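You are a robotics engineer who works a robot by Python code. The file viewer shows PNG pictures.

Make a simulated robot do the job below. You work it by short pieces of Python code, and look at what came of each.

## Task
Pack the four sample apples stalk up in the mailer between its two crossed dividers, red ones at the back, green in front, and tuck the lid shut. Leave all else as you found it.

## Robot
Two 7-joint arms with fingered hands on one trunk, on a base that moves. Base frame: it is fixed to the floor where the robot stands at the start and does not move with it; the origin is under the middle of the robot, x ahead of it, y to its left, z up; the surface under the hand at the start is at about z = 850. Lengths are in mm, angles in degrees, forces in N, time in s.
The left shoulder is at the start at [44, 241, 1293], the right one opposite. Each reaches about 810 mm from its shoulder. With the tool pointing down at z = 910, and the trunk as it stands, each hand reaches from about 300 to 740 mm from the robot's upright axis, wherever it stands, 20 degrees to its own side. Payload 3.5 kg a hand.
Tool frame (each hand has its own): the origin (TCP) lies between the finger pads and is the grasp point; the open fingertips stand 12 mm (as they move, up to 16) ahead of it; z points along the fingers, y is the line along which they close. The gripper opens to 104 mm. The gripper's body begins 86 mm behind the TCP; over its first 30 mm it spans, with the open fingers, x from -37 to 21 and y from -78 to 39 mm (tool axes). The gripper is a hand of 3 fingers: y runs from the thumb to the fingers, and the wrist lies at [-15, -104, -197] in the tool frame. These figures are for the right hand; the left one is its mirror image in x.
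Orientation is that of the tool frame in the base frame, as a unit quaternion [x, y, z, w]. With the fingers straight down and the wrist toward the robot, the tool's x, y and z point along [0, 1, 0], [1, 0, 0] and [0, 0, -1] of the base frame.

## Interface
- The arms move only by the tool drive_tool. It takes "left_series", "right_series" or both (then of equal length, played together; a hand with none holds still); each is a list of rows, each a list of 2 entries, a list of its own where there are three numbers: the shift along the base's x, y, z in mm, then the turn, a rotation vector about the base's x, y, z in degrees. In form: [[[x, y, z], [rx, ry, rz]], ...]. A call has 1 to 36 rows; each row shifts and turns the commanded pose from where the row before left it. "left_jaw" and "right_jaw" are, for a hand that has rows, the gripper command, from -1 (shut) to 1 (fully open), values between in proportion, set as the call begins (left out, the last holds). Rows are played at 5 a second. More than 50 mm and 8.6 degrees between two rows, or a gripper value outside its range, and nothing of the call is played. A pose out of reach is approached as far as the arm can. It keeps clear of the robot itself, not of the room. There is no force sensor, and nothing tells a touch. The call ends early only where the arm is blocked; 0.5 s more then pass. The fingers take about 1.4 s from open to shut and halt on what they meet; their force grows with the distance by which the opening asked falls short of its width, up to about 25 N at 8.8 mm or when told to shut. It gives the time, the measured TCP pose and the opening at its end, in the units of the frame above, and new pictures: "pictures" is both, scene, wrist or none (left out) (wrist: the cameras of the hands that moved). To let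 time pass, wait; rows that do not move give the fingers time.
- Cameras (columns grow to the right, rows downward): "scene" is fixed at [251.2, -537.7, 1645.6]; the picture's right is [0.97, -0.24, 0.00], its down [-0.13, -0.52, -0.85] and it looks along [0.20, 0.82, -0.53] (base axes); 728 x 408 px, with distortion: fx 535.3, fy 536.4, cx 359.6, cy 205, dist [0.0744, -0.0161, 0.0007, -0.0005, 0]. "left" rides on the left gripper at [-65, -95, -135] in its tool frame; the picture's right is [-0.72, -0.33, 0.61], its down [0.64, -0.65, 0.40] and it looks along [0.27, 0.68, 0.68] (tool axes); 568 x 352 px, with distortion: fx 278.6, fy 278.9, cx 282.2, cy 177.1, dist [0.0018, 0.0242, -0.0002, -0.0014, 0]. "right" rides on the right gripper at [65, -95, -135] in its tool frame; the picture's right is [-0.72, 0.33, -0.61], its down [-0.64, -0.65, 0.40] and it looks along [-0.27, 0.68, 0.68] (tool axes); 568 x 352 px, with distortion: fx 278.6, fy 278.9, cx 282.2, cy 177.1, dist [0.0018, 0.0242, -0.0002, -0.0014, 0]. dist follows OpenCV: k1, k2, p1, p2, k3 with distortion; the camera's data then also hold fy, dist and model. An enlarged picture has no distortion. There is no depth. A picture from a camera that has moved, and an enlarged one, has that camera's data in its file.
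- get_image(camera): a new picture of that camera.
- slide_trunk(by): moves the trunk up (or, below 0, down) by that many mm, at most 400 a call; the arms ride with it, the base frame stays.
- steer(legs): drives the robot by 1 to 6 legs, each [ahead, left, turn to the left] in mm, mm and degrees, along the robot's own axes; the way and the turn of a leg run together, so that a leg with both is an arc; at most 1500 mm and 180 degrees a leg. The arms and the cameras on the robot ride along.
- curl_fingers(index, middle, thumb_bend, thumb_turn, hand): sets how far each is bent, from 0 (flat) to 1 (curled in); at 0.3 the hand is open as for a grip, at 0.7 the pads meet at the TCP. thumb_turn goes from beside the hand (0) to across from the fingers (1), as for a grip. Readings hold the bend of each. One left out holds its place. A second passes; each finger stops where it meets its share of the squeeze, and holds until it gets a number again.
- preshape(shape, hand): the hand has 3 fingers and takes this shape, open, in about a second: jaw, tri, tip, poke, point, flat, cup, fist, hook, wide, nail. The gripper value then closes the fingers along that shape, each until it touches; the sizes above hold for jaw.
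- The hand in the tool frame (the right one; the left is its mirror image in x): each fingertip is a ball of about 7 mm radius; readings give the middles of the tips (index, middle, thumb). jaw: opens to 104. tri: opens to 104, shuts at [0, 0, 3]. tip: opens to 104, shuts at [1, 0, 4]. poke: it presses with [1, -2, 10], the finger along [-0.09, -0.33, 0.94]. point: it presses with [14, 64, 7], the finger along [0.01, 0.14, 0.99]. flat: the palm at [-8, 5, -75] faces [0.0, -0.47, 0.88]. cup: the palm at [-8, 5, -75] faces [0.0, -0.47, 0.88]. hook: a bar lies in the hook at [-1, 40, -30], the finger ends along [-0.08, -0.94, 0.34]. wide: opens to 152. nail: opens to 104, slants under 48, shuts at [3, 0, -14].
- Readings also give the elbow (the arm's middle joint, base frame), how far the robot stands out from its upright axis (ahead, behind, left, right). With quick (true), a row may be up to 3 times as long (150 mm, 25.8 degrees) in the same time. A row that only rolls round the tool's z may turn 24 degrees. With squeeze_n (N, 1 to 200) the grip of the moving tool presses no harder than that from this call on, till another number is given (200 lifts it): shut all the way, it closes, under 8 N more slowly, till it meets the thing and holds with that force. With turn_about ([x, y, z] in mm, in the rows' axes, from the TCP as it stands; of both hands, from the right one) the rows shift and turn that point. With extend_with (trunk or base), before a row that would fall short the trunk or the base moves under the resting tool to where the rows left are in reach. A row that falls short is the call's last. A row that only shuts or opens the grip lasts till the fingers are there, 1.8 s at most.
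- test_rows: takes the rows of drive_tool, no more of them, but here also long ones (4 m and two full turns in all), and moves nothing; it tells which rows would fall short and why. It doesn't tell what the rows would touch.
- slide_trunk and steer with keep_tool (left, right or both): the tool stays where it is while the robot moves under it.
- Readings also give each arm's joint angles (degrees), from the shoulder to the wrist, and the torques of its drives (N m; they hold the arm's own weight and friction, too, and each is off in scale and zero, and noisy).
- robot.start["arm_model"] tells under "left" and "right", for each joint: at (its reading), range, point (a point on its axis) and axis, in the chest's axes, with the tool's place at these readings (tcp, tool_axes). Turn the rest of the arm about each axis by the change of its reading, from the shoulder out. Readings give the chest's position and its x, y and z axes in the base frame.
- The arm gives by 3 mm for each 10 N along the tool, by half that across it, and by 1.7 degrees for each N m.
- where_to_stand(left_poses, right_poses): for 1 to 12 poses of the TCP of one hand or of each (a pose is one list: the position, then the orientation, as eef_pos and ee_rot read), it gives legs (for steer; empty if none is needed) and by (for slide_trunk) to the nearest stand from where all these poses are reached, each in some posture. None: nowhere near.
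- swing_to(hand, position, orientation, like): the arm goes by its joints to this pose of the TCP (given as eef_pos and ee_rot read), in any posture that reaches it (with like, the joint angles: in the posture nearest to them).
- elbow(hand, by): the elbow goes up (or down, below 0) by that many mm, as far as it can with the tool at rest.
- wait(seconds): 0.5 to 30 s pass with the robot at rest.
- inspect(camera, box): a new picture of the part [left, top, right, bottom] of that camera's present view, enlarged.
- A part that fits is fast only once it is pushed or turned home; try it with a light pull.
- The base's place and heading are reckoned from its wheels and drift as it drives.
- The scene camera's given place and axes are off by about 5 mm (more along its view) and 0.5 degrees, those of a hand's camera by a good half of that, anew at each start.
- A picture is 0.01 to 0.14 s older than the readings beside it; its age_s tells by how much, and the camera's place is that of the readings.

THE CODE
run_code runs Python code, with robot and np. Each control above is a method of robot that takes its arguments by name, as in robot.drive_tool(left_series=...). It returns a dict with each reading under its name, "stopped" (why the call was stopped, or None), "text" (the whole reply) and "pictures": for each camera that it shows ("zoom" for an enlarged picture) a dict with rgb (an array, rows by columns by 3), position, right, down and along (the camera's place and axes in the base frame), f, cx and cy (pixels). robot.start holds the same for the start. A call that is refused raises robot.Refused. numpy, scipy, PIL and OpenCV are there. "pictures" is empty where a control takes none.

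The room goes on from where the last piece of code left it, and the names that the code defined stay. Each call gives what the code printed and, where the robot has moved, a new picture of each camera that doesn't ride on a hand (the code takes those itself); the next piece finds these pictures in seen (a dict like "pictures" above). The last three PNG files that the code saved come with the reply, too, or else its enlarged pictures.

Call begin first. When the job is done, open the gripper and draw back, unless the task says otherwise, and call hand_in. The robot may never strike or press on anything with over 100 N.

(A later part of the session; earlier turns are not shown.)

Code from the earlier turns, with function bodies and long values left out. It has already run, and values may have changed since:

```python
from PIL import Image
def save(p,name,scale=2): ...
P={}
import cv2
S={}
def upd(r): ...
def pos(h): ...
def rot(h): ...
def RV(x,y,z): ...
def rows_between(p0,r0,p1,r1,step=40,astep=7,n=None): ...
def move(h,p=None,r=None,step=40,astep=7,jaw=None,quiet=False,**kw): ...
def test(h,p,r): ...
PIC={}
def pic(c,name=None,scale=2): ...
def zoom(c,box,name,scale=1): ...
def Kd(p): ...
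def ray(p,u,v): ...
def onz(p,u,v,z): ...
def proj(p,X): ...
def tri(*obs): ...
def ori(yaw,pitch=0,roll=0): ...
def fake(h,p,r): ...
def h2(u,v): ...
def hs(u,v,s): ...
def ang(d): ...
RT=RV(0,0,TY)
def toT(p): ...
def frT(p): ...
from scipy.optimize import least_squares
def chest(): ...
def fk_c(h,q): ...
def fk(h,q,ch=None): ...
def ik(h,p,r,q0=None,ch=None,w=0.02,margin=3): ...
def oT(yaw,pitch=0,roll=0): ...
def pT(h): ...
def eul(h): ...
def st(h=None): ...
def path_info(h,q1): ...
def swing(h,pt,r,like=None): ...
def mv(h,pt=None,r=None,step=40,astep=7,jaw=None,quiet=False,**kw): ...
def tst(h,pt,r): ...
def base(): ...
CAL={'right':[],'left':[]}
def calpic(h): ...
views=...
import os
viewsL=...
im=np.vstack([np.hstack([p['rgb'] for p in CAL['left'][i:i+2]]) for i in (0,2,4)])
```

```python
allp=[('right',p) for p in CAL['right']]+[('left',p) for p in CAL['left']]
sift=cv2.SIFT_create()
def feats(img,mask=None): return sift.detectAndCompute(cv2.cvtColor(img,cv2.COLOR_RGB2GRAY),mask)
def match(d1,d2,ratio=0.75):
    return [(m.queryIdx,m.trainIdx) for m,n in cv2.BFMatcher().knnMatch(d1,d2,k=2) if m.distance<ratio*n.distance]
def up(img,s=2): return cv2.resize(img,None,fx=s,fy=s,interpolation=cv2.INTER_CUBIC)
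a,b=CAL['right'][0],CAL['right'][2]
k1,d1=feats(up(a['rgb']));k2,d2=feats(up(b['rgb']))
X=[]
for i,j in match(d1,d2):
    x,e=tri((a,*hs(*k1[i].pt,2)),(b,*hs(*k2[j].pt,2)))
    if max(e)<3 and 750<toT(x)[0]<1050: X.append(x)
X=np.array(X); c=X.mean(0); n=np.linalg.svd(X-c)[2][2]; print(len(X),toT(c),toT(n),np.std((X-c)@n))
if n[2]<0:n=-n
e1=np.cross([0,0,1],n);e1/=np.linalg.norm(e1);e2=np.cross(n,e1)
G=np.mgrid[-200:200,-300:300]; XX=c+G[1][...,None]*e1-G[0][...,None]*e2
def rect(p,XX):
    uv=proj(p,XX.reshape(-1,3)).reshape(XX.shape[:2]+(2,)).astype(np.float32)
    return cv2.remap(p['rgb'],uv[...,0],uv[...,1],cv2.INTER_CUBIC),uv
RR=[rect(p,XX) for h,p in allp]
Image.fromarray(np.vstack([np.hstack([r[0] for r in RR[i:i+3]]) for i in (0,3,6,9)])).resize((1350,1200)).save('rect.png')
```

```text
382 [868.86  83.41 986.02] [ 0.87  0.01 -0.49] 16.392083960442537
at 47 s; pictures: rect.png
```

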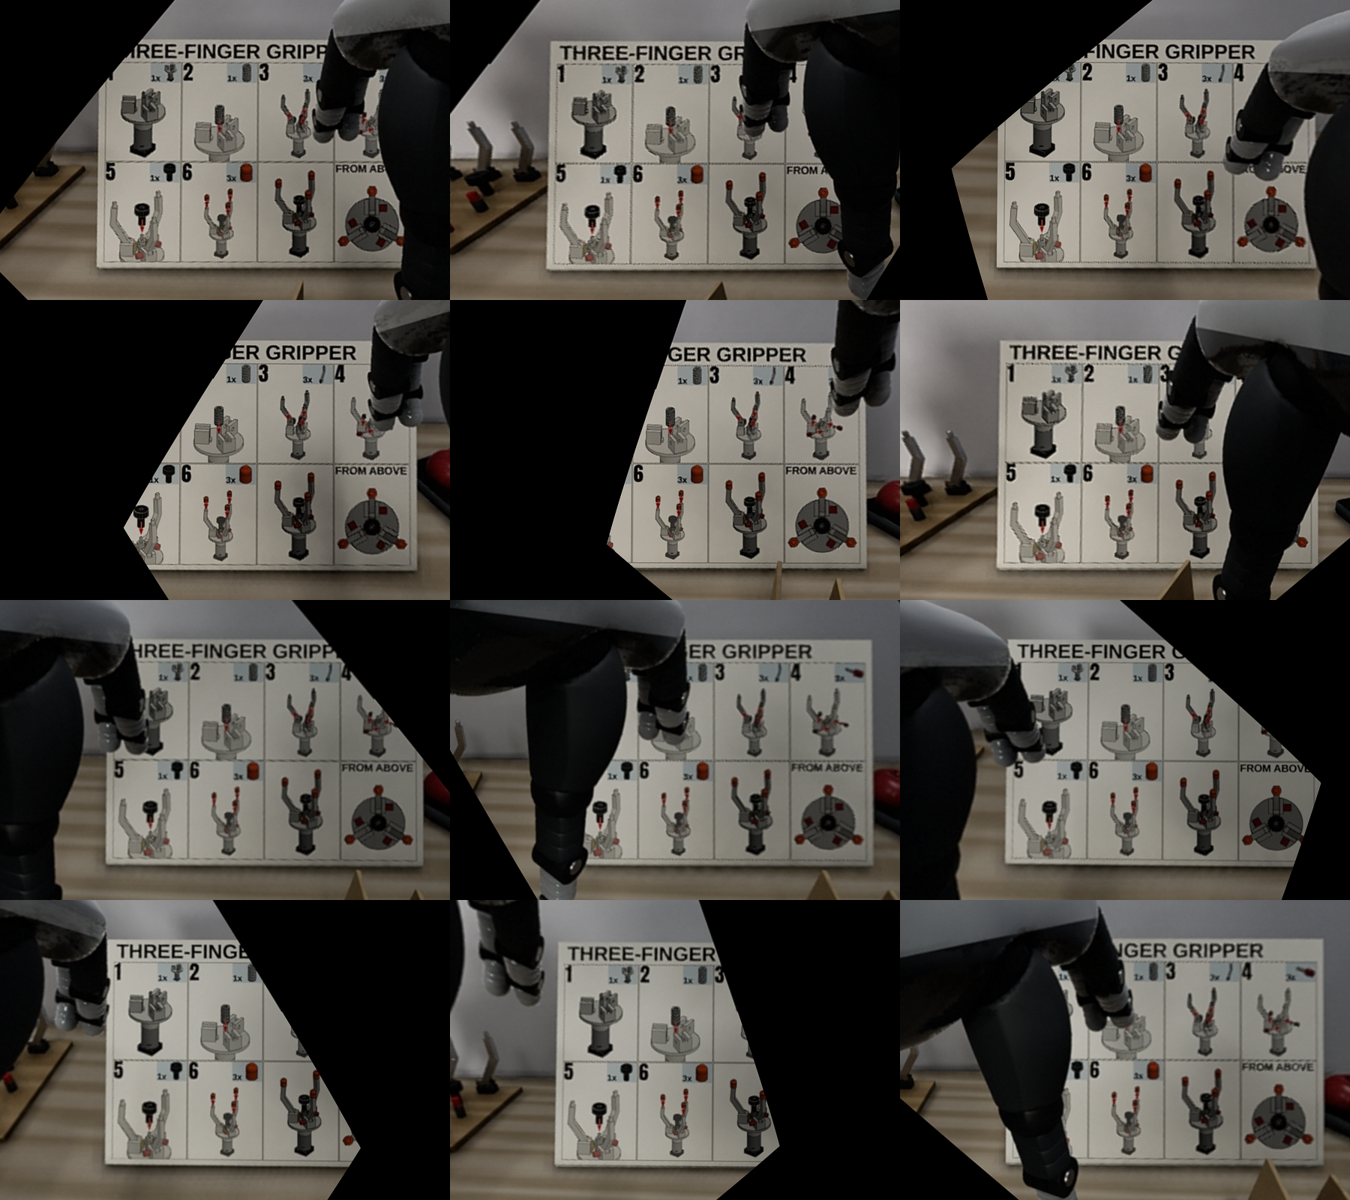

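```python
mask=np.zeros((400,600),np.uint8); mask[55:355,135:560]=255
FF=[feats(r[0],mask) for r in RR]
def normpts(p,uv):
    K,d=Kd(p); x=cv2.undistortPoints(np.array(uv,float).reshape(-1,1,2),K,d)[:,0]; return np.c_[x,np.ones(len(x))]
def g2uv(p,pts):
    pts=np.array(pts); return proj(p,c+(pts[:,0:1]-300)*e1-(pts[:,1:2]-200)*e2)
PAIRS=[]
for i in range(12):
    for j in range(i+1,12):
        m=match(FF[i][1],FF[j][1],0.7)
        A=np.array([FF[i][0][a].pt for a,b in m]);Bq=np.array([FF[j][0][b].pt for a,b in m])
        if len(m)<10: continue
        ok=np.linalg.norm(A-Bq,axis=1)<25; A,Bq=A[ok],Bq[ok]
        if len(A)<10: continue
        H,inl=cv2.findHomography(A,Bq,cv2.RANSAC,1.0); inl=inl.ravel()>0
        if inl.sum()<10: continue
        PAIRS.append((i,j,normpts(allp[i][1],g2uv(allp[i][1],A[inl])),normpts(allp[j][1],g2uv(allp[j][1],Bq[inl]))))
print(len(PAIRS),sum(len(p[2]) for p in PAIRS))
def cam_corr(p,x):
    M=np.array([p['right'],p['down'],p['along']]).T
    return np.array(p['position'])+M@x[:3], M@cv2.Rodrigues(np.radians(x[3:6]))[0]
def resid(x,full=False):
    cams=[]
    for k,(h,p) in enumerate(allp):
        xx=(x[:6] if h=='right' else x[6:12])+x[15+6*k:21+6*k]
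        cams.append(cam_corr(p,xx))
    nn=n+x[12]*0.01*e1+x[13]*0.01*e2; cc=c+x[14]*n
    out=[]
    for i,j,A,Bq in PAIRS:
        Ps=[]
        for k,U in ((i,A),(j,Bq)):
            o,M=cams[k]; W=U@M.T; t=((cc-o)@nn)/(W@nn); Ps.append(o+W*t[:,None])
        d=Ps[0]-Ps[1]; out.append(np.r_[d@e1,d@e2]/0.5/np.sqrt(4))
    out=np.concatenate(out)
    if full: return out
    return np.r_[out,x[:12]/np.tile([3,3,3,.4,.4,.4],2),x[15:]/np.tile([.4,.4,.4,.07,.07,.07],12)]
s=least_squares(resid,np.zeros(15+72)); xc=s.x
print(xc[:6],xc[6:12],xc[12:15],np.std(resid(xc,True)))
print(xc[15:].reshape(12,6))
cov=np.linalg.inv(s.jac.T@s.jac); print(np.sqrt(np.diag(cov))[:12])
```

```text
66 13648
[ 2.53 -1.98  8.38 -0.1   0.2  -0.15] [-0.22 -2.47  2.03 -0.57 -0.25 -0.31] [0.06 1.55 1.06] 0.2840649549892505
[[-0.4   0.63 -0.36 -0.08 -0.08  0.02]
 [-0.09 -0.44 -0.02 -0.01  0.02  0.03]
 [ 0.23  0.25  0.38 -0.01  0.06 -0.05]
 [-0.15 -0.16  0.39  0.01  0.04 -0.03]
 [ 0.54 -0.35 -1.51  0.05 -0.03  0.02]
 [-0.09  0.04  1.26  0.04 -0.    0.  ]
 [ 0.44 -0.08  0.37 -0.02  0.   -0.01]
 [-0.03  0.36 -0.14  0.02 -0.02  0.07]
 [ 0.02 -0.12 -0.6   0.02  0.01 -0.04]
 [ 0.13 -0.09 -0.55 -0.03  0.11  0.02]
 [-0.45 -0.06 -0.21  0.06 -0.04 -0.05]
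 [-0.11 -0.06  1.17 -0.06 -0.07  0.01]]
[0.55 0.57 0.76 0.07 0.07 0.06 0.58 0.58 0.79 0.07 0.07 0.06]
at 47 s; pictures: none, as the robot has not moved
```

```python
from PIL import ImageDraw
CORR={'right':xc[:6].copy(),'left':xc[6:12].copy(),'scene':np.zeros(6)}
def fix(p,cam):
    p=dict(p); o,M=cam_corr(p,CORR[cam])
    # store in the table frame
    p['position']=toT(o); p['right'],p['down'],p['along']=toT(M.T); p['cam']=cam; return p
def pic(cam,name=None,scale=2,sv=True):
    r=upd(robot.get_image(camera=cam)); p=fix(r['pictures'][cam],cam); PIC[name or cam]=p
    if sv: save(p,(name or cam)+'.png',scale)
    return p
def zoom(cam,box,name,scale=2,sv=True):
    r=upd(robot.inspect(camera=cam,box=[int(b) for b in box])); p=fix(r['pictures']['zoom'],cam); PIC[name]=p
    if sv: save(p,name+'.png',scale)
    return p
def rT(h): return RT.inv()*rot(h)
def tips(h): return pT(h)+rT(h).apply(np.array(S[h+'_fingertips']))
def overlay(p,name,pts=None,lines=None,balls=None,scale=2,gain=1.0):
    im=Image.fromarray(np.clip(p['rgb']*gain,0,255).astype(np.uint8)); im=im.resize((int(im.width*scale),int(im.height*scale)),Image.LANCZOS); d=ImageDraw.Draw(im)
    f=lambda X:(proj(p,X)+0.5)*scale-0.5
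    if pts is not None:
        for u,v in f(pts): d.line([u-5,v,u+5,v],fill=(0,255,0)); d.line([u,v-5,u,v+5],fill=(0,255,0))
    for L in (lines or []):
        L=np.array(L,float); LL=np.concatenate([np.linspace(L[i],L[i+1],8) for i in range(len(L)-1)])
        d.line([tuple(x) for x in f(LL)],fill=(0,255,255))
    for X,rad in (balls or []):
        w=np.array(X)-p['position']; w/=np.linalg.norm(w); a=np.cross(w,[0,0,1.]);a/=np.linalg.norm(a);b=np.cross(w,a)
        t=np.linspace(0,2*np.pi,40)[:,None]; d.line([tuple(x) for x in f(X+rad*(np.cos(t)*a+np.sin(t)*b))],fill=(255,0,255))
    im.save(name+'.png')
for h in ('right','left'):
    z=zoom(h,[170,130,400,352],'zt',sv=False); overlay(z,'tips_'+h,balls=[(t,7) for t in tips(h)],gain=1.5)
```

```text
at 47 s; pictures: tips_right.png, tips_left.png
```

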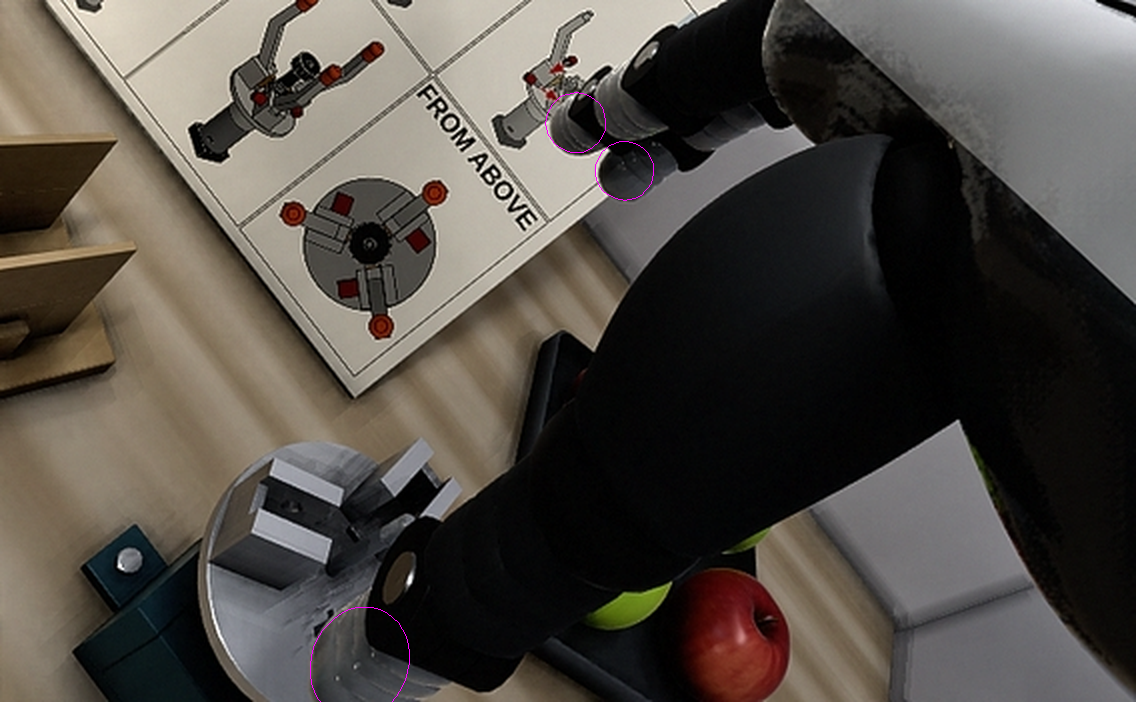

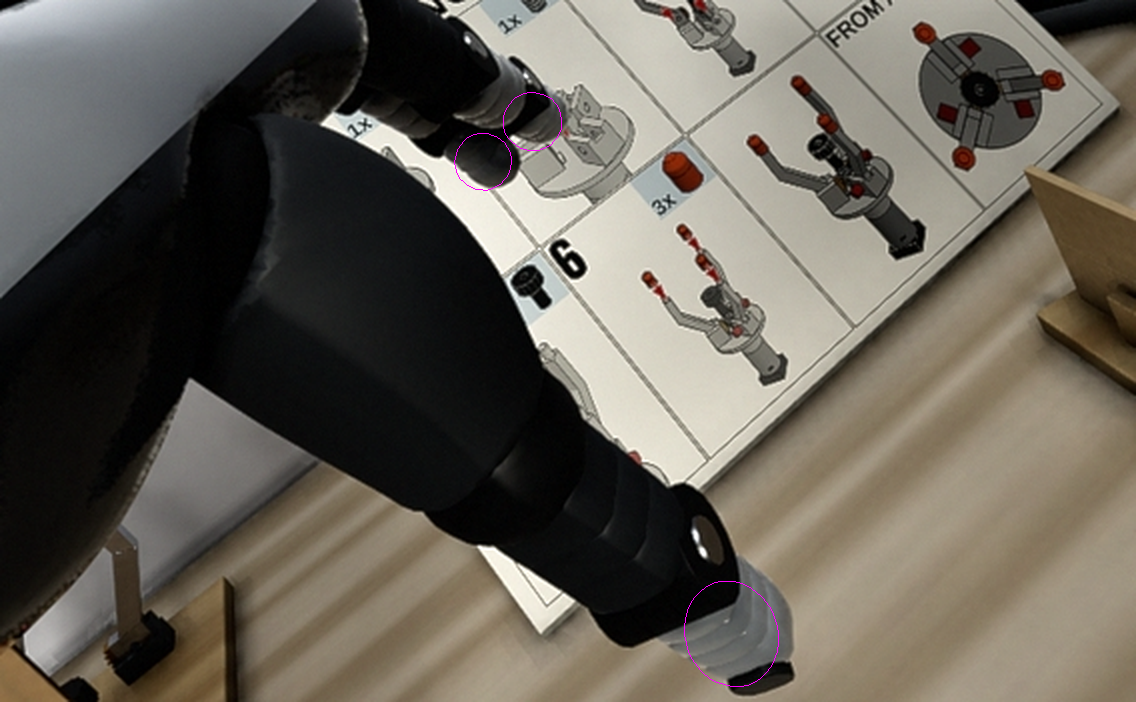

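```python
def fakeT(h,pt,e): return fake(h,np.array(pt,float),ori(*e))
tg=[[532,36,923],[712,-18,923],[527,-16,923],[688,-64,923],[527,-16,851]]
for h,pt,e in [('left',[600,170,1040],(-55,10,0)),('left',[600,150,1030],(-65,15,0)),('right',[600,-150,1060],(45,5,0)),('right',[620,-150,1050],(55,10,0))]:
    f=fakeT(h,pt,e); print(h,f['position'],proj(f,tg).round().tolist(), ik(h,frT(pt),oT(*e)))
```

```text
left [ 479.65  228.56 1156.45] [[456.0, 143.0], [313.0, 148.0], [458.0, 101.0], [331.0, 120.0], [477.0, 142.0]] (array([ 79.48,  39.77, -85.74, 104.24,  67.66, -41.72,  14.23]), np.float64(0.02911103305931367))
left [ 487.54  237.36 1135.81] [[437.0, 160.0], [298.0, 183.0], [432.0, 122.0], [314.0, 154.0], [458.0, 163.0]] (array([ 68.91,  37.06, -74.76,  98.83,  77.88, -40.95,  -9.46]), np.float64(0.038037136441408666))
right [ 478.8  -179.28 1186.21] [[79.0, 105.0], [243.0, 164.0], [77.0, 151.0], [237.0, 194.0], [65.0, 185.0]] (array([ 75.25,  66.54, -75.01, 103.81,  90.27, -48.2 , -11.87]), np.float64(0.01554653331920542))
right [ 499.65 -208.56 1166.45] [[86.0, 102.0], [243.0, 182.0], [73.0, 141.0], [233.0, 211.0], [56.0, 182.0]] (array([ 66.23,  62.04, -64.72,  93.01, 103.12, -50.34, -36.3 ]), np.float64(0.022556937701365982))
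at 47 s; pictures: none, as the robot has not moved
```

```python
mv('left',[600,170,1040],oT(-55,10)); mv('right',[600,-160,1060],oT(45,5))
def zoom_on(cam,pts,name,margin=15,scale=2,sv=True):
    h=cam
    if cam=='scene': f=fix(P['scene'],'scene'); W,H=728,408
    else: f=fake(h,pT(h),rT(h)); W,H=568,352
    uv=proj(f,pts); lo=np.maximum(uv.min(0)-margin,0); hi=np.minimum(uv.max(0)+margin,[W,H])
    return zoom(cam,[lo[0],lo[1],hi[0],hi[1]],name,scale,sv)
tg=[[532,36,923],[712,-18,923],[527,-16,923],[688,-64,923],[527,-16,851],[532,36,851],[712,-18,851],[688,-64,851]]
zl=zoom_on('left',tg,'dl',scale=2.5); zr=zoom_on('right',tg,'dr',scale=2.5)
```

```text
left T [ 599.4  169.6 1040.3] ypr [-55.    9.9   0.1] w 103.8 q [104, 36, -117, 105, 71, -23, 28] elb [ 402.  513. 1324.] stop None
right T [ 600.3 -159.7 1060.6] ypr [45.   4.9  0.3] w 103.6 q [78, 68, -79, 103, 93, -47, -14] elb [ 282. -391. 1260.] stop None
at 51 s; pictures: scene, dl.png, dr.png
```

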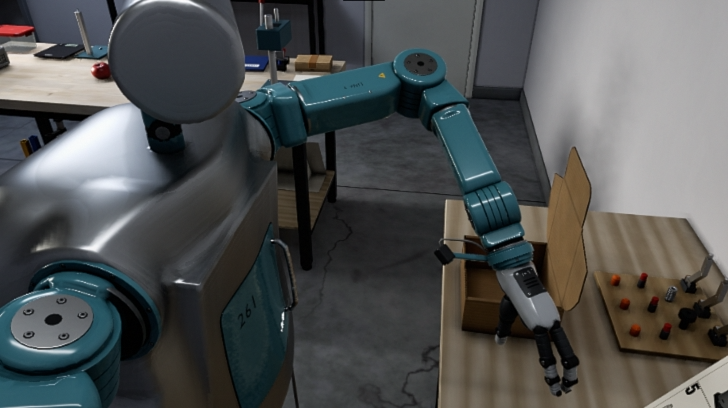

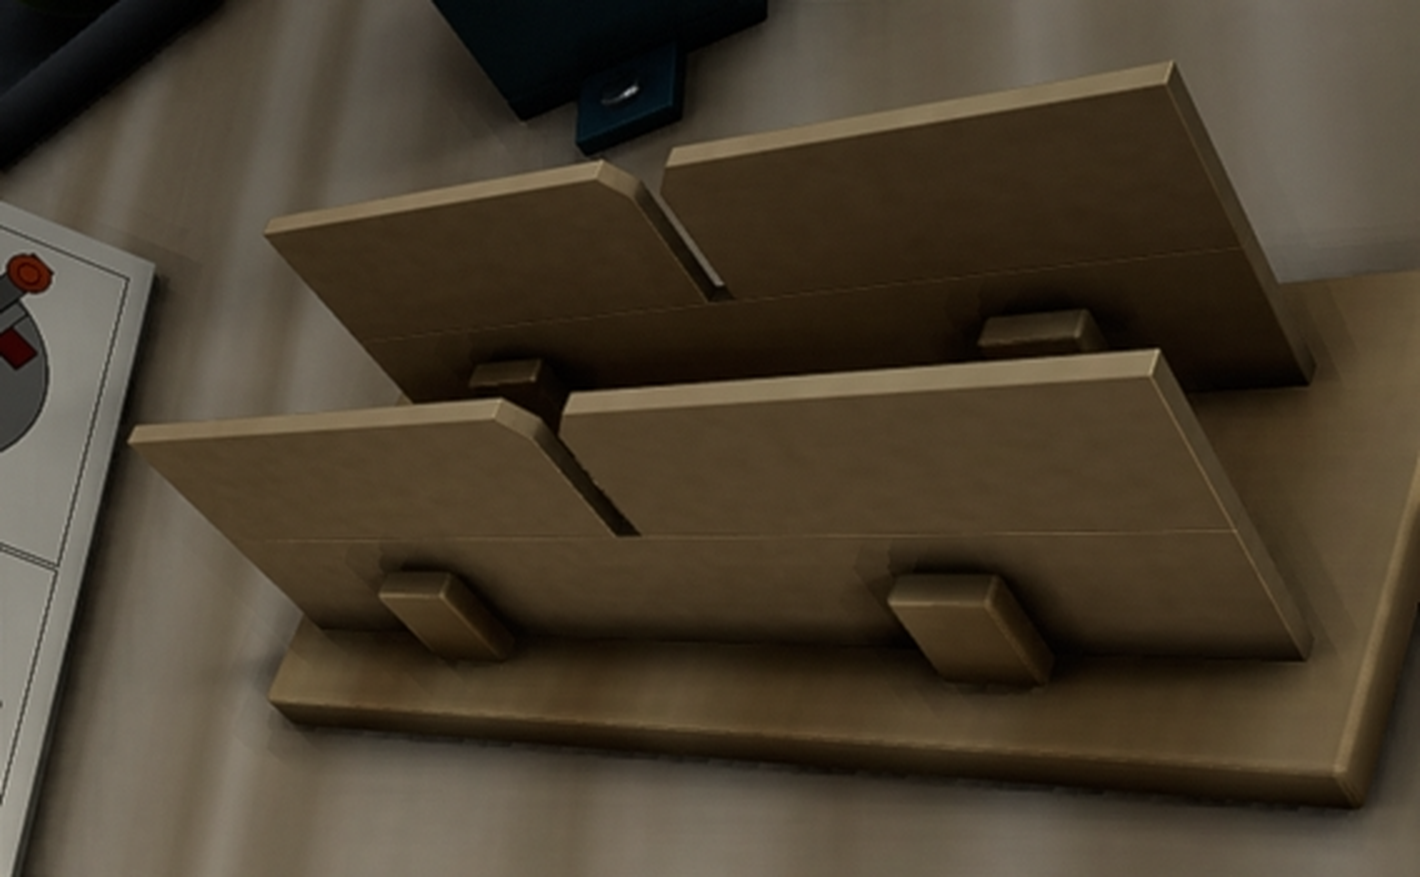

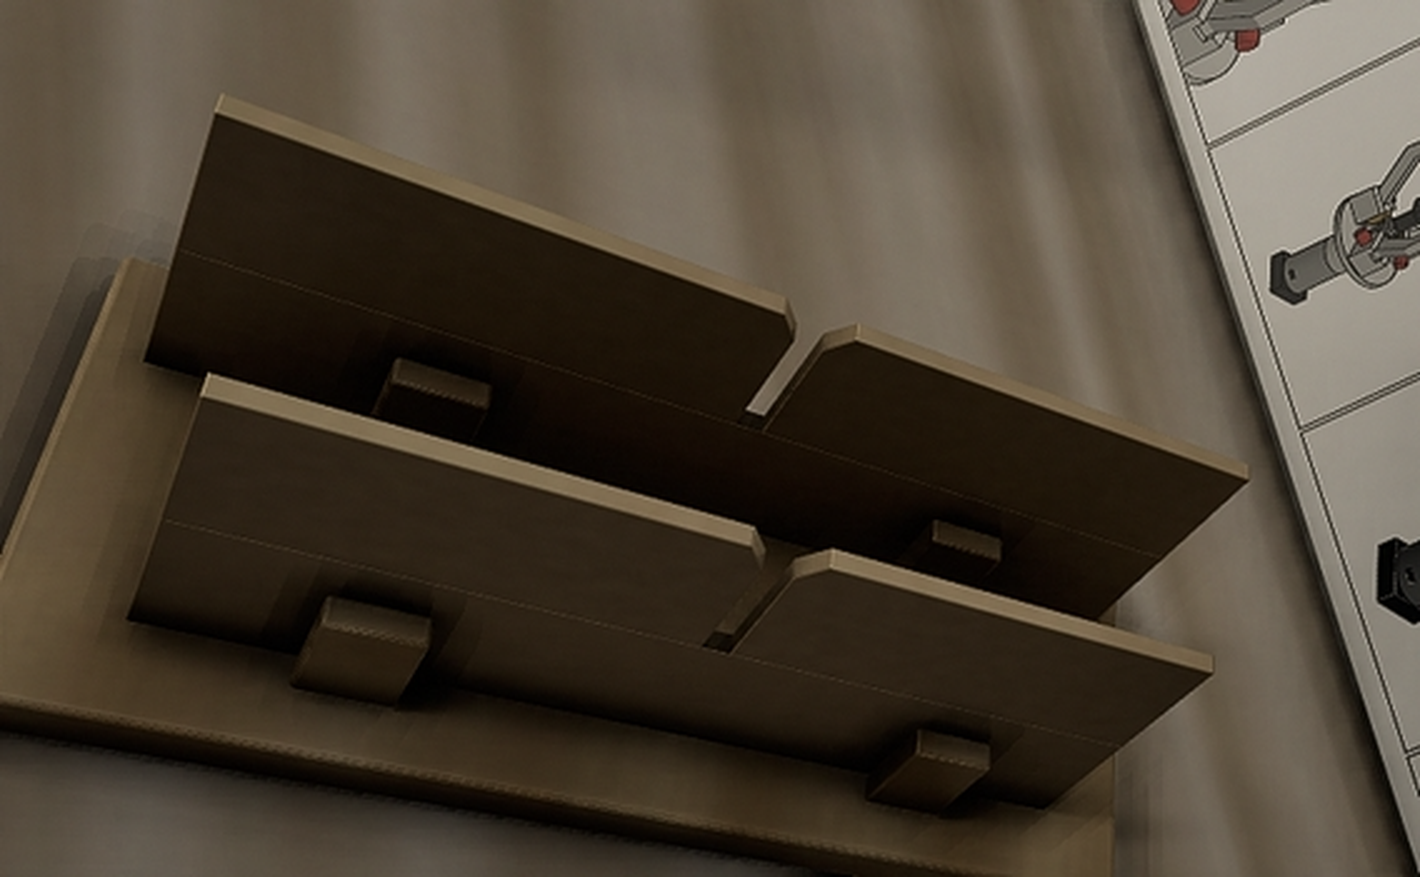

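```python
def T2(a,pa,b,pb,s=2.5): return tri((a,*hs(*pa,s)),(b,*hs(*pb,s)))
DD={}
for nme,pa,pb in [('An+',(1151,375),(221,94)),('An-',(1159,349),(216,113)),('Af+',(129,443),(1247,466)),('Af-',(135,426),(1248,480)),('Asn+',(562,413),(787,298)),('Asn-',(570,393),(783,315)),('Asf+',(494,418),(859,324)),('Asf-',(501,398),(856,340)),
 ('Bn+',(1164,82),(208,373)),('Bn-',(1173,61),(202,396)),('Bf+',(264,236),(1213,656)),('Bf-',(270,221),(1211,674)),('Bsn+',(665,166),(757,525)),('Bsn-',(673,148),(752,545)),('Bsf+',(596,177),(833,548)),('Bsf-',(602,160),(830,567))]:
    DD[nme],e=T2(zl,pa,zr,pb); print(nme,DD[nme],e)
def onplane(p,uv,s,X0,nn):
    o,w=ray(p,*hs(*uv,s)); return o+w*((X0-o)@nn)/(w@nn)
DV={}
for k in 'AB':
    nr=(DD[k+'n+']+DD[k+'n-'])/2; fr=(DD[k+'f+']+DD[k+'f-'])/2; sl=sum(DD[k+x] for x in ('sn+','sn-','sf+','sf-'))/4
    u=(fr-nr)/np.linalg.norm(fr-nr); nn=np.array([-u[1],u[0],0]); DV[k]=dict(c=sl,u=u,n=nn)
    print(k,'len',np.linalg.norm(fr-nr),'yaw',ang(u),'centre',(nr+fr)/2,'slot',sl,'thick',(DD[k+'n+']-DD[k+'n-'])@nn,(DD[k+'f+']-DD[k+'f-'])@nn,'mouth',(DD[k+'sf+']-DD[k+'sn+'])@u)
A_,B_=DV['A'],DV['B']
for uv in [(616,536),(641,535),(1304,660)]: x=onplane(zl,uv,2.5,A_['c']+1.8*A_['n'],A_['n']); print('A',(x-A_['c'])@A_['u'],x[2])
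for uv in [(738,423),(762,430),(144,361)]: x=onplane(zr,uv,2.5,A_['c']-1.8*A_['n'],A_['n']); print('A',(x-A_['c'])@A_['u'],x[2])
for uv in [(710,303),(735,299),(1308,384)]: x=onplane(zl,uv,2.5,B_['c']+1.8*B_['n'],B_['n']); print('B',(x-B_['c'])@B_['u'],x[2])
for uv in [(702,646),(730,652),(128,619),(1045,808)]: x=onplane(zr,uv,2.5,B_['c']-1.8*B_['n'],B_['n']); print('B',(x-B_['c'])@B_['u'],x[2])
print('fixture tab',onz(zl,*hs(582,152,2.5),850),onz(zl,*hs(683,120,2.5),850),onz(zl,*hs(522,120,2.5),850))
print('rack',onz(zl,*hs(1360,806,2.5),850),onz(zl,*hs(1340,770,2.5),858))
```

```text
An+ [535.93  27.9  933.2 ] [1.6, 1.6]
An- [534.96  24.05 933.23] [1.7, 1.7]
Af+ [710.22 -23.61 932.7 ] [1.3, 1.3]
Af- [709.18 -27.25 933.03] [1.2, 1.2]
Asn+ [617.03   3.82 933.24] [1.5, 1.5]
Asn- [615.85   0.1  933.17] [1.3, 1.3]
Asf+ [629.48   0.13 933.11] [1.6, 1.6]
Asf- [628.32  -3.56 933.25] [1.5, 1.5]
Bn+ [531.64 -22.29 933.43] [1.5, 1.5]
Bn- [530.61 -26.   933.18] [1.7, 1.7]
Bf+ [686.99 -68.03 932.76] [1.6, 1.6]
Bf- [685.89 -71.66 932.62] [1.2, 1.2]
Bsn+ [603.19 -43.34 933.54] [1.8, 1.8]
Bsn- [601.95 -47.   933.39] [1.6, 1.6]
Bsf+ [615.38 -47.14 933.46] [1.6, 1.6]
Bsf- [614.39 -50.71 933.42] [1.5, 1.5]
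A len 181.6810752110027 yaw -16.43785483435299 centre [622.57   0.27 933.04] slot [622.67   0.12 933.19] thick 3.9638302170384927 3.7802833914775134 mouth 12.989656815443547
B len 161.89865016367835 yaw -16.39545639158515 centre [608.78 -47.   933.  ] slot [608.73 -47.05 933.45] thick 3.8462101936914603 3.7941089615184938 mouth 12.769376092337804
A 0.8076480520042424 897.9617875624964
A -4.039432399440726 898.201596779962
A -92.35811567401586 864.5528549847879
A -1.0826807803895593 899.8540290915378
A 3.3674534456461096 900.0232114901848
A -89.35203268103773 865.6522760148196
B 0.7291945614781009 897.9843963479505
B -4.1544797670922256 898.3472088233291
B -82.37793635494113 864.5789262012361
B -1.1179723060078028 899.6532954355678
B 3.6095057434750513 899.8754590746166
B -79.13908420587924 865.7999458734541
B 81.8372711253972 866.3743266469253
fixture tab [ 667.43 -157.56  850.  ] [ 642.85 -154.92  850.  ] [ 684.8  -177.71  850.  ]
rack [532.47  44.52 850.  ] [532.91  43.01 858.  ]
at 51 s; pictures: none, as the robot has not moved
```

```python
def jawv(w): return float(np.clip(2*w/104-1,-1,1))
def grip(h,w=None,n=4,**kw):
    v=-1 if w is None else jawv(w)
    res=upd(robot.drive_tool(**{h+'_series':[[[0,0,0],[0,0,0]]]*n,h+'_jaw':v},**kw)); print(h,'w',S[h+'_gripper_width'],S[h+'_fingertips'],S[h+'_bend'],res['stopped']); return res
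mv('left',[580,230,1050],oT(-55,15))
gA=A_['c']-25*A_['u']; print(gA)
mv('right',[gA[0],gA[1],1010],oT(73.6),jaw=jawv(26))
grip('right',26)
pic('left','l5'); pic('right','r5')
```

```text
left T [ 581.3  229.9 1049.7] ypr [-55.2  15.2   0.3] w 103.8 q [106, 50, -121, 113, 71, -16, 21] elb [ 354.  573. 1320.] stop None
[598.69   7.2  933.24]
right T [ 596.5    8.2 1009.1] ypr [73.5 -0.1 -0. ] w 28.6 q [77, 40, -82, 91, 94, -54, -29] elb [ 383. -296. 1224.] stop None
right w 27.5 [[5.6, 20.8, 4.2], [-10.6, 20.0, 3.7], [-0.5, -21.3, 3.1]] [0.6, 0.6, 0.59, 1.0] None
at 54 s; pictures: scene, l5.png, r5.png
```

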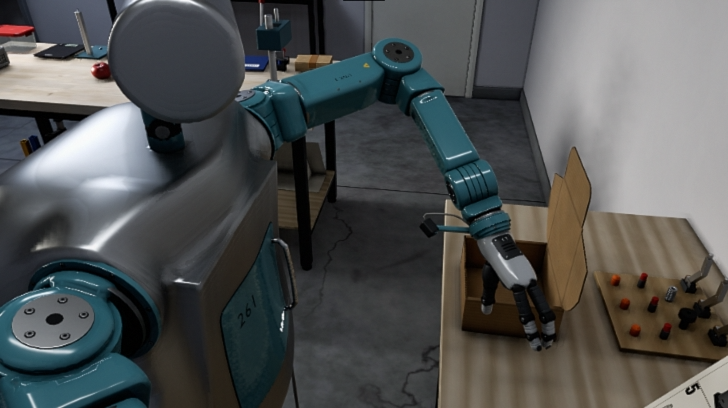

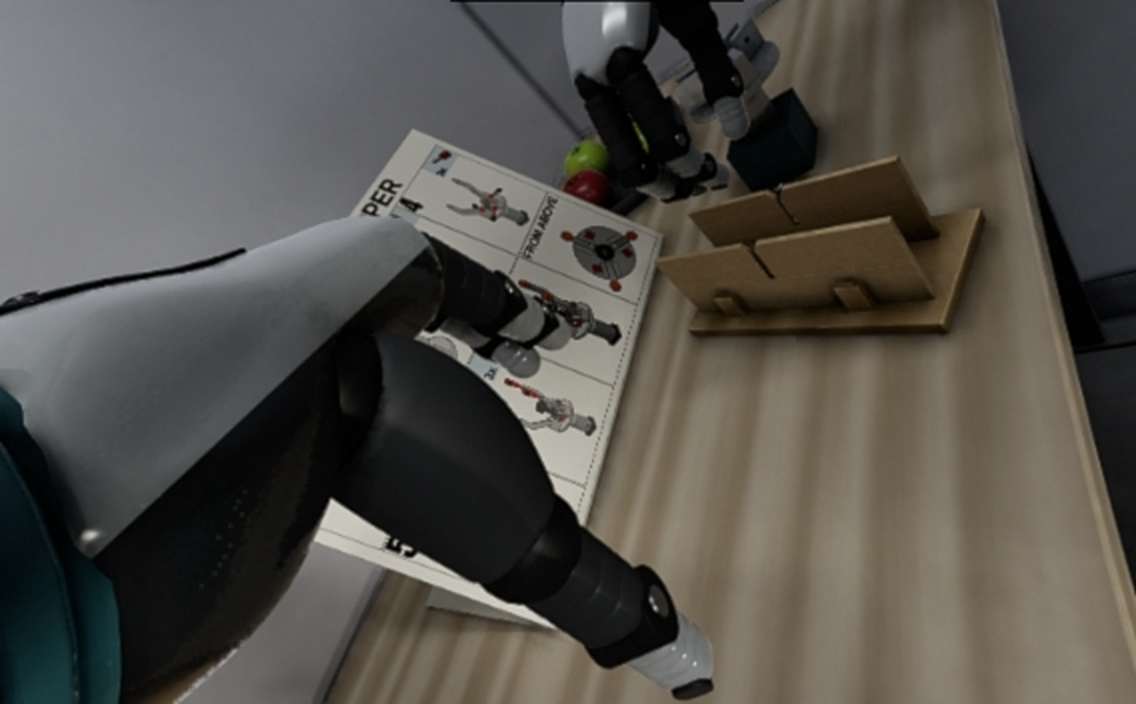

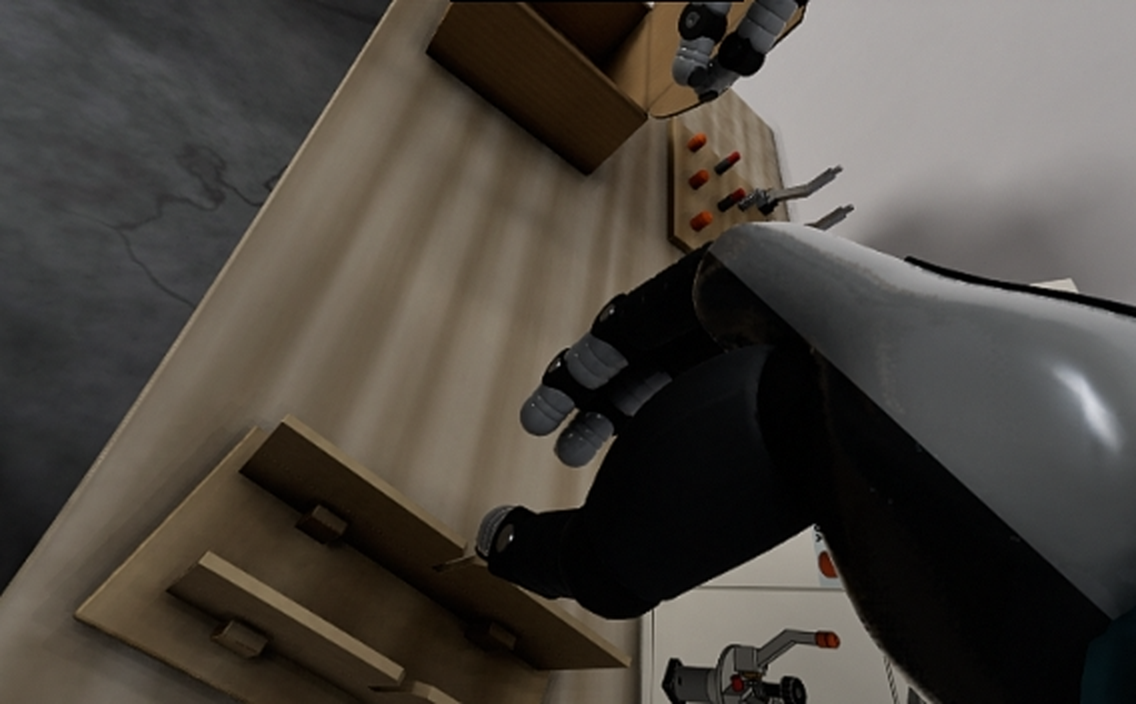

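```python
mv('left',[540,330,1020],oT(5,0))
ims=[]
def handpts(h): return pT(h)+rT(h).apply([[0,-80,-140],[0,90,-140],[0,-80,20],[0,90,20]])
def side(h,name):
    z=zoom_on('scene',handpts(h),name,margin=5,sv=False)
    # resample on the tool's y-z plane, 3 px per mm
    Gy,Gz=np.meshgrid(np.arange(-100,100,1/3),np.arange(-150,30,1/3))
    XX=pT(h)+rT(h).apply(np.c_[np.zeros(Gy.size),Gy.ravel(),Gz.ravel()])
    im,_=rect(z,XX.reshape(Gy.shape+(3,))); im=np.clip(255*(im/255.)**0.6,0,255).astype(np.uint8)
    for t in S[h+'_fingertips']: cv2.circle(im,(int((t[1]+100)*3),int((t[2]+150)*3)),21,(255,0,255),1)
    for k in range(0,600,60): cv2.line(im,(k,0),(k,8),(0,255,0)); cv2.line(im,(0,k+30),(8,k+30),(0,255,0))
    return im
for w in (104,75,26,None):
    grip('left',w,n=6); ims.append(side('left','tmp'))
Image.fromarray(np.vstack([np.hstack(ims[:2]),np.hstack(ims[2:])])).save('side.png')
```

```text
left T [ 539.8  331.  1022.1] ypr [5.1 0.1 0.2] w 103.8 q [93, 56, -105, 130, 41, -75, 90] elb [ 341.  591. 1279.] stop None
left w 103.8 [[-6.1, 57.2, 2.7], [10.8, 59.2, 3.4], [-0.5, -58.9, 1.5]] [0.3, 0.3, 0.3, 0.97] None
left w 76.7 [[-5.3, 44.9, 4.0], [10.6, 44.2, 4.4], [-0.3, -44.6, 3.0]] [0.41, 0.41, 0.4, 0.99] None
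left w 26.5 [[-5.2, 19.8, 3.6], [11.6, 20.7, 3.8], [-0.1, -21.0, 2.1]] [0.6, 0.6, 0.6, 1.0] None
left w 0.0 [[-7.3, 2.5, 4.4], [12.1, 0.6, 3.4], [2.6, -0.5, 2.1]] [0.71, 0.72, 0.7, 1.0] None
at 65 s; pictures: scene, side.png
```

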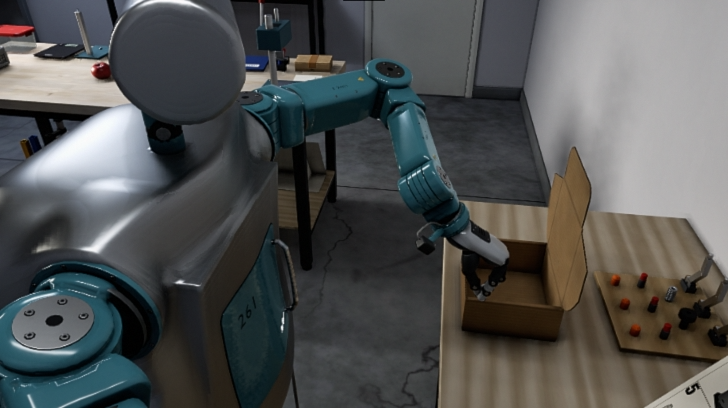

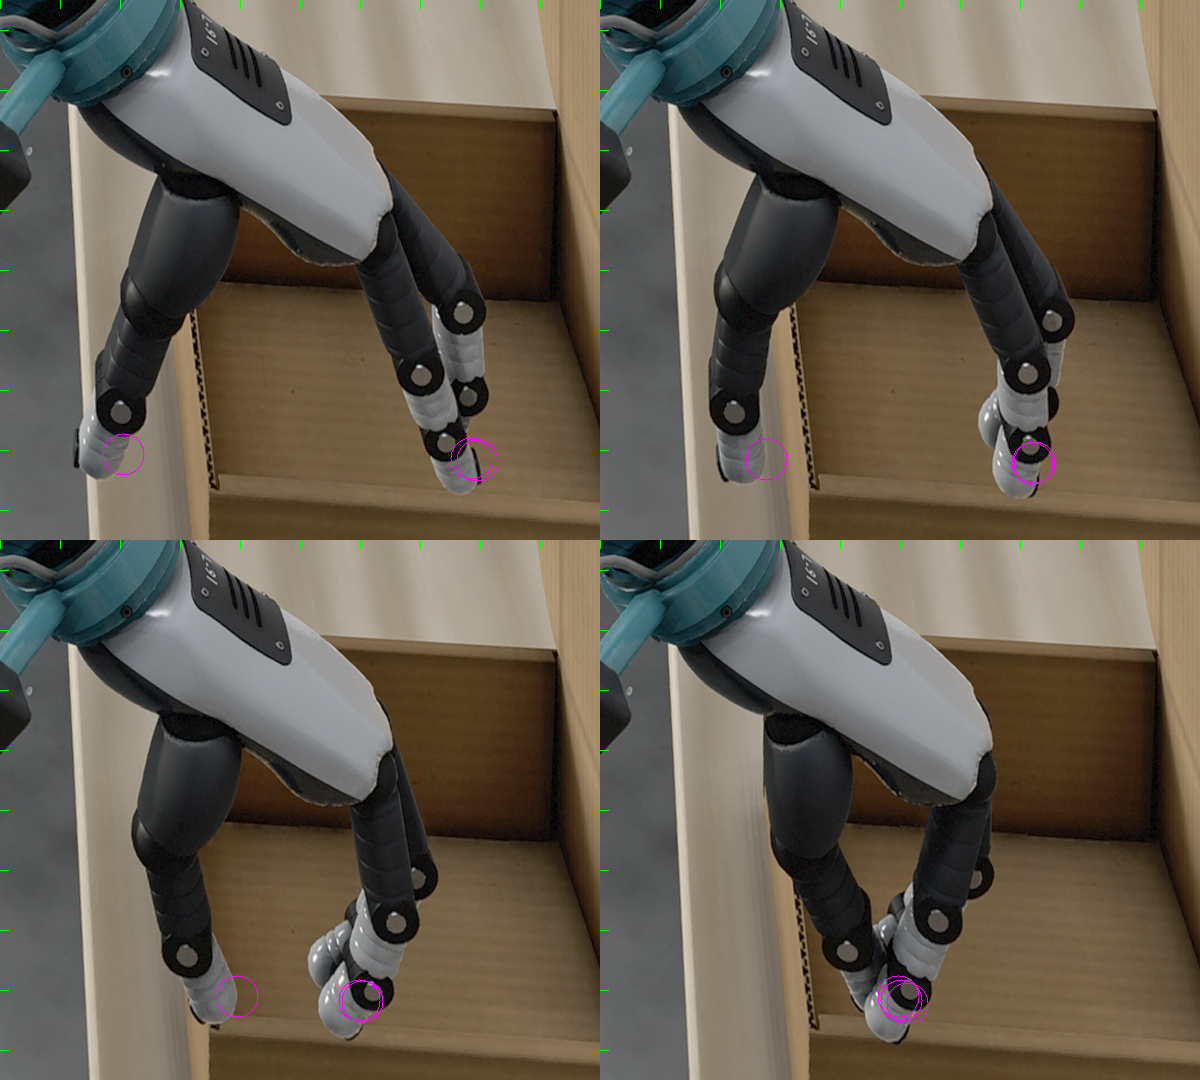

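```python
def go(h,pt=None,r=None,tol=0.7,**kw):
    pt=pT(h) if pt is None else np.array(pt,float); r=rot(h) if r is None else r
    res=mv(h,pt,r,quiet=True,**kw); kw.pop('jaw',None)
    for _ in range(2):
        e=np.linalg.norm(pT(h)-pt); ea=np.degrees((rot(h)*r.inv()).magnitude())
        if res['stopped'] or e>6 or (e<tol and ea<0.4): break
        res=mv(h,pt,r,quiet=True,**kw)
    st(h); return res
mv('left',[560,250,1050],oT(-50,15),jaw=jawv(30))
go('right',[gA[0],gA[1],955],oT(73.6))
def plate(c,u,L,H=68,zt=None):
    c=np.array(c,float); return [c-u*L/2,c+u*L/2,c+u*L/2-[0,0,H],c-u*L/2-[0,0,H],c-u*L/2]
z=zoom('right',[60,150,400,352],'zt',sv=False); overlay(z,'chk',lines=[plate(A_['c'],A_['u'],182),plate(B_['c'],B_['u'],162)],gain=1.5)
```

```text
left T [ 559.6  249.1 1048.6] ypr [-50.   14.8  -0.3] w 29.0 q [103, 57, -116, 120, 57, -22, 34] elb [ 331.  596. 1302.] stop None
right T [599.1   7.  955.6] ypr [74.   0.  -0.1] w 27.5 q [73, 38, -84, 87, 93, -49, -33] elb [ 384. -285. 1200.] stop None
at 71 s; pictures: scene, chk.png
```

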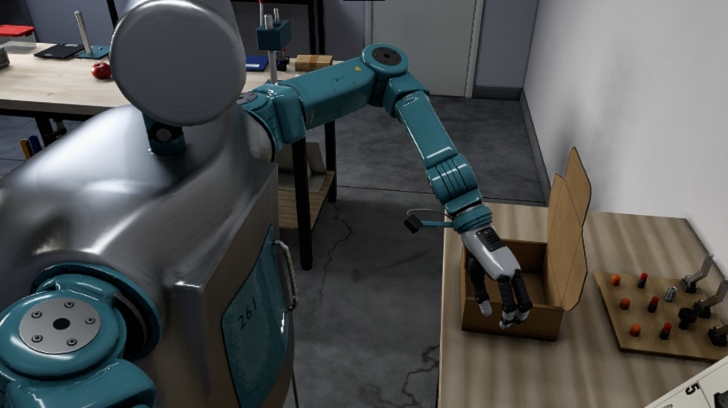

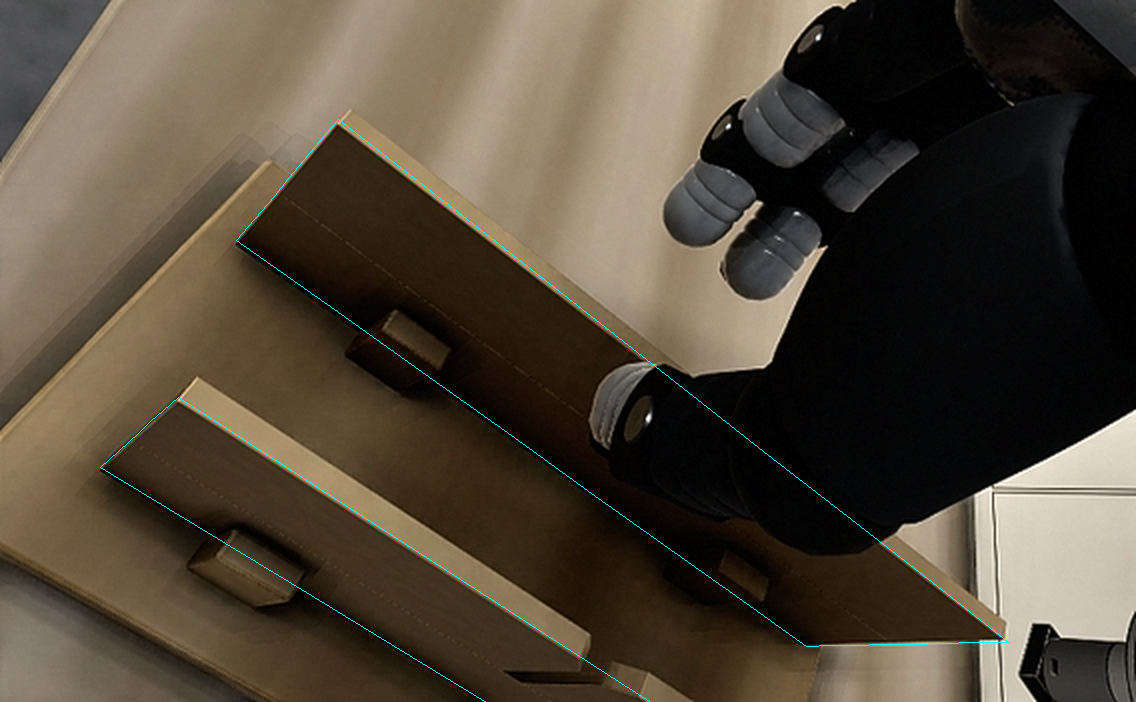

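```python
g=gA+1.0*A_['n']
go('right',[g[0],g[1],926],oT(73.6),step=12)
grip('right',None,n=5,squeeze_n=15)
mv('right',[g[0],g[1],945],step=8)
grip('right',None,n=1)
zoom_on('left',tg+[[620,0,1000]],'dl2',scale=2)
```

```text
right T [597.    8.8 925.9] ypr [74.2  0.1  0. ] w 27.5 q [70, 36, -86, 84, 93, -46, -36] elb [ 385. -279. 1189.] stop None
right w 0.2 [[5.3, 3.7, 4.2], [-11.6, 4.1, 5.1], [-0.3, -9.5, 3.4]] [0.71, 0.71, 0.68, 1.0] None
right T [599.7   7.4 945.4] ypr [74.2  0.3 -0. ] w 0.2 q [72, 37, -85, 85, 94, -48, -35] elb [ 383. -284. 1194.] stop None
right w 0.2 [[5.3, 3.7, 4.2], [-11.3, 4.0, 5.1], [-0.3, -9.5, 3.4]] [0.71, 0.71, 0.68, 1.0] None
at 77 s; pictures: scene, dl2.png
```

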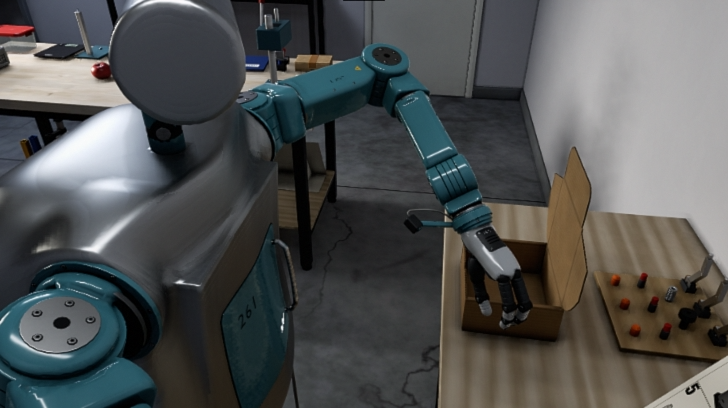

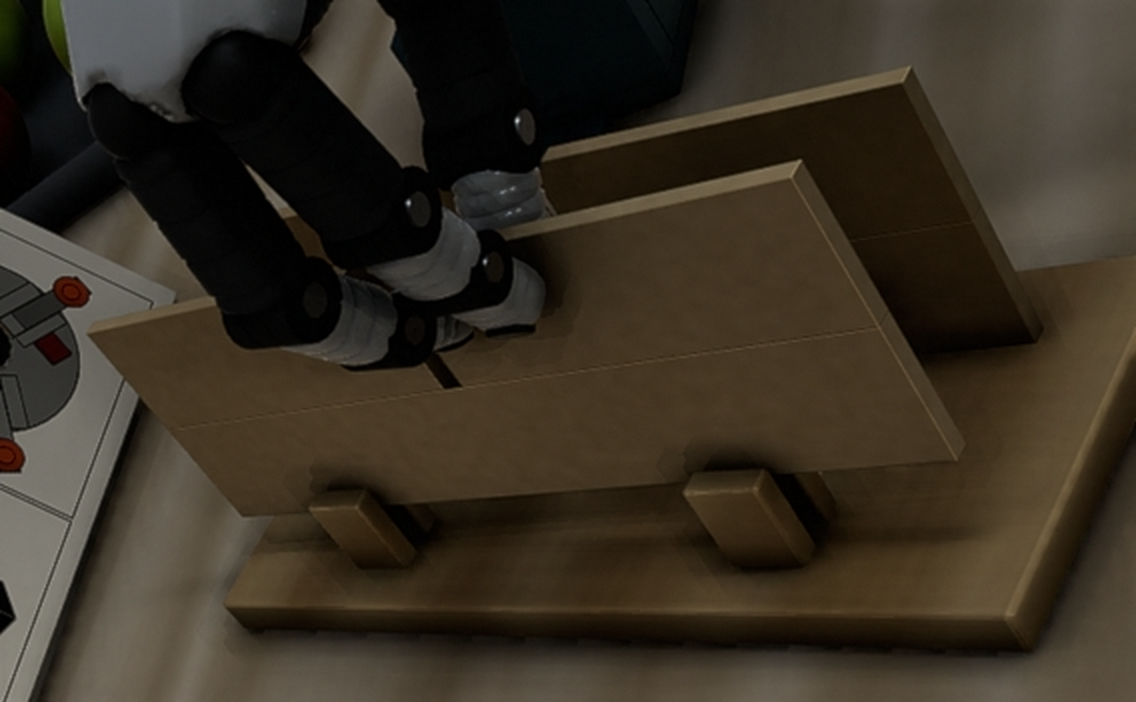

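```python
mv('right',[g[0],g[1],1030],step=20)
HR=oT(0,0,90); HL=oT(0,0,-90)
print(HR.as_matrix().round(2),(RT.inv()*HR).as_matrix().round(2))
tst('right',[600,70,1110],HR); print(ik('right',frT([600,70,1110]),HR))
tst('left',[600,200,1085],HL); print(ik('left',frT([600,200,1085]),HL))
z=zoom('right',[0,100,450,352],'zt',sv=False)
def inhand(h,c,L,flip=False):
    # plate outline from its tool-frame top-centre c
    c=np.array(c,float); Q=[c+[-L/2,0,0],c+[L/2,0,0],c+[L/2,0,68],c+[-L/2,0,68],c+[-L/2,0,0]]
    return pT(h)+rT(h).apply(Q)
overlay(z,'chk',lines=[inhand('right',[-26.5,-4.8,-7],182)],gain=1.5)
```

```text
right T [ 599.2    8.1 1030.4] ypr [73.9 -0.   0. ] w 0.2 q [81, 40, -83, 92, 96, -55, -28] elb [ 389. -298. 1239.] stop None
[[ 0.    0.92  0.39]
 [ 0.   -0.39  0.92]
 [ 1.   -0.   -0.  ]] [[ 0.  1.  0.]
 [ 0. -0.  1.]
 [ 1. -0. -0.]]
every row is in reach
right fingertips at the last pose, as now bent (base frame): [[586.0, -165.0, 1115.0], [586.0, -165.0, 1098.0], [572.0, -162.0, 1109.0]]
(array([ 38.33,  44.06, -54.33, 104.14, 135.5 ,  -5.79,   7.06]), np.float64(0.009254027725716353))
every row is in reach
left fingertips at the last pose, as now bent (base frame): [[650.0, -60.0, 1092.0], [650.0, -60.0, 1075.0], [609.0, -42.0, 1086.0]]
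(array([  75.65,   51.82, -109.18,  100.38,   76.38,   30.19,   84.92]), np.float64(0.015243840801510047))
at 79 s; pictures: scene, chk.png
```

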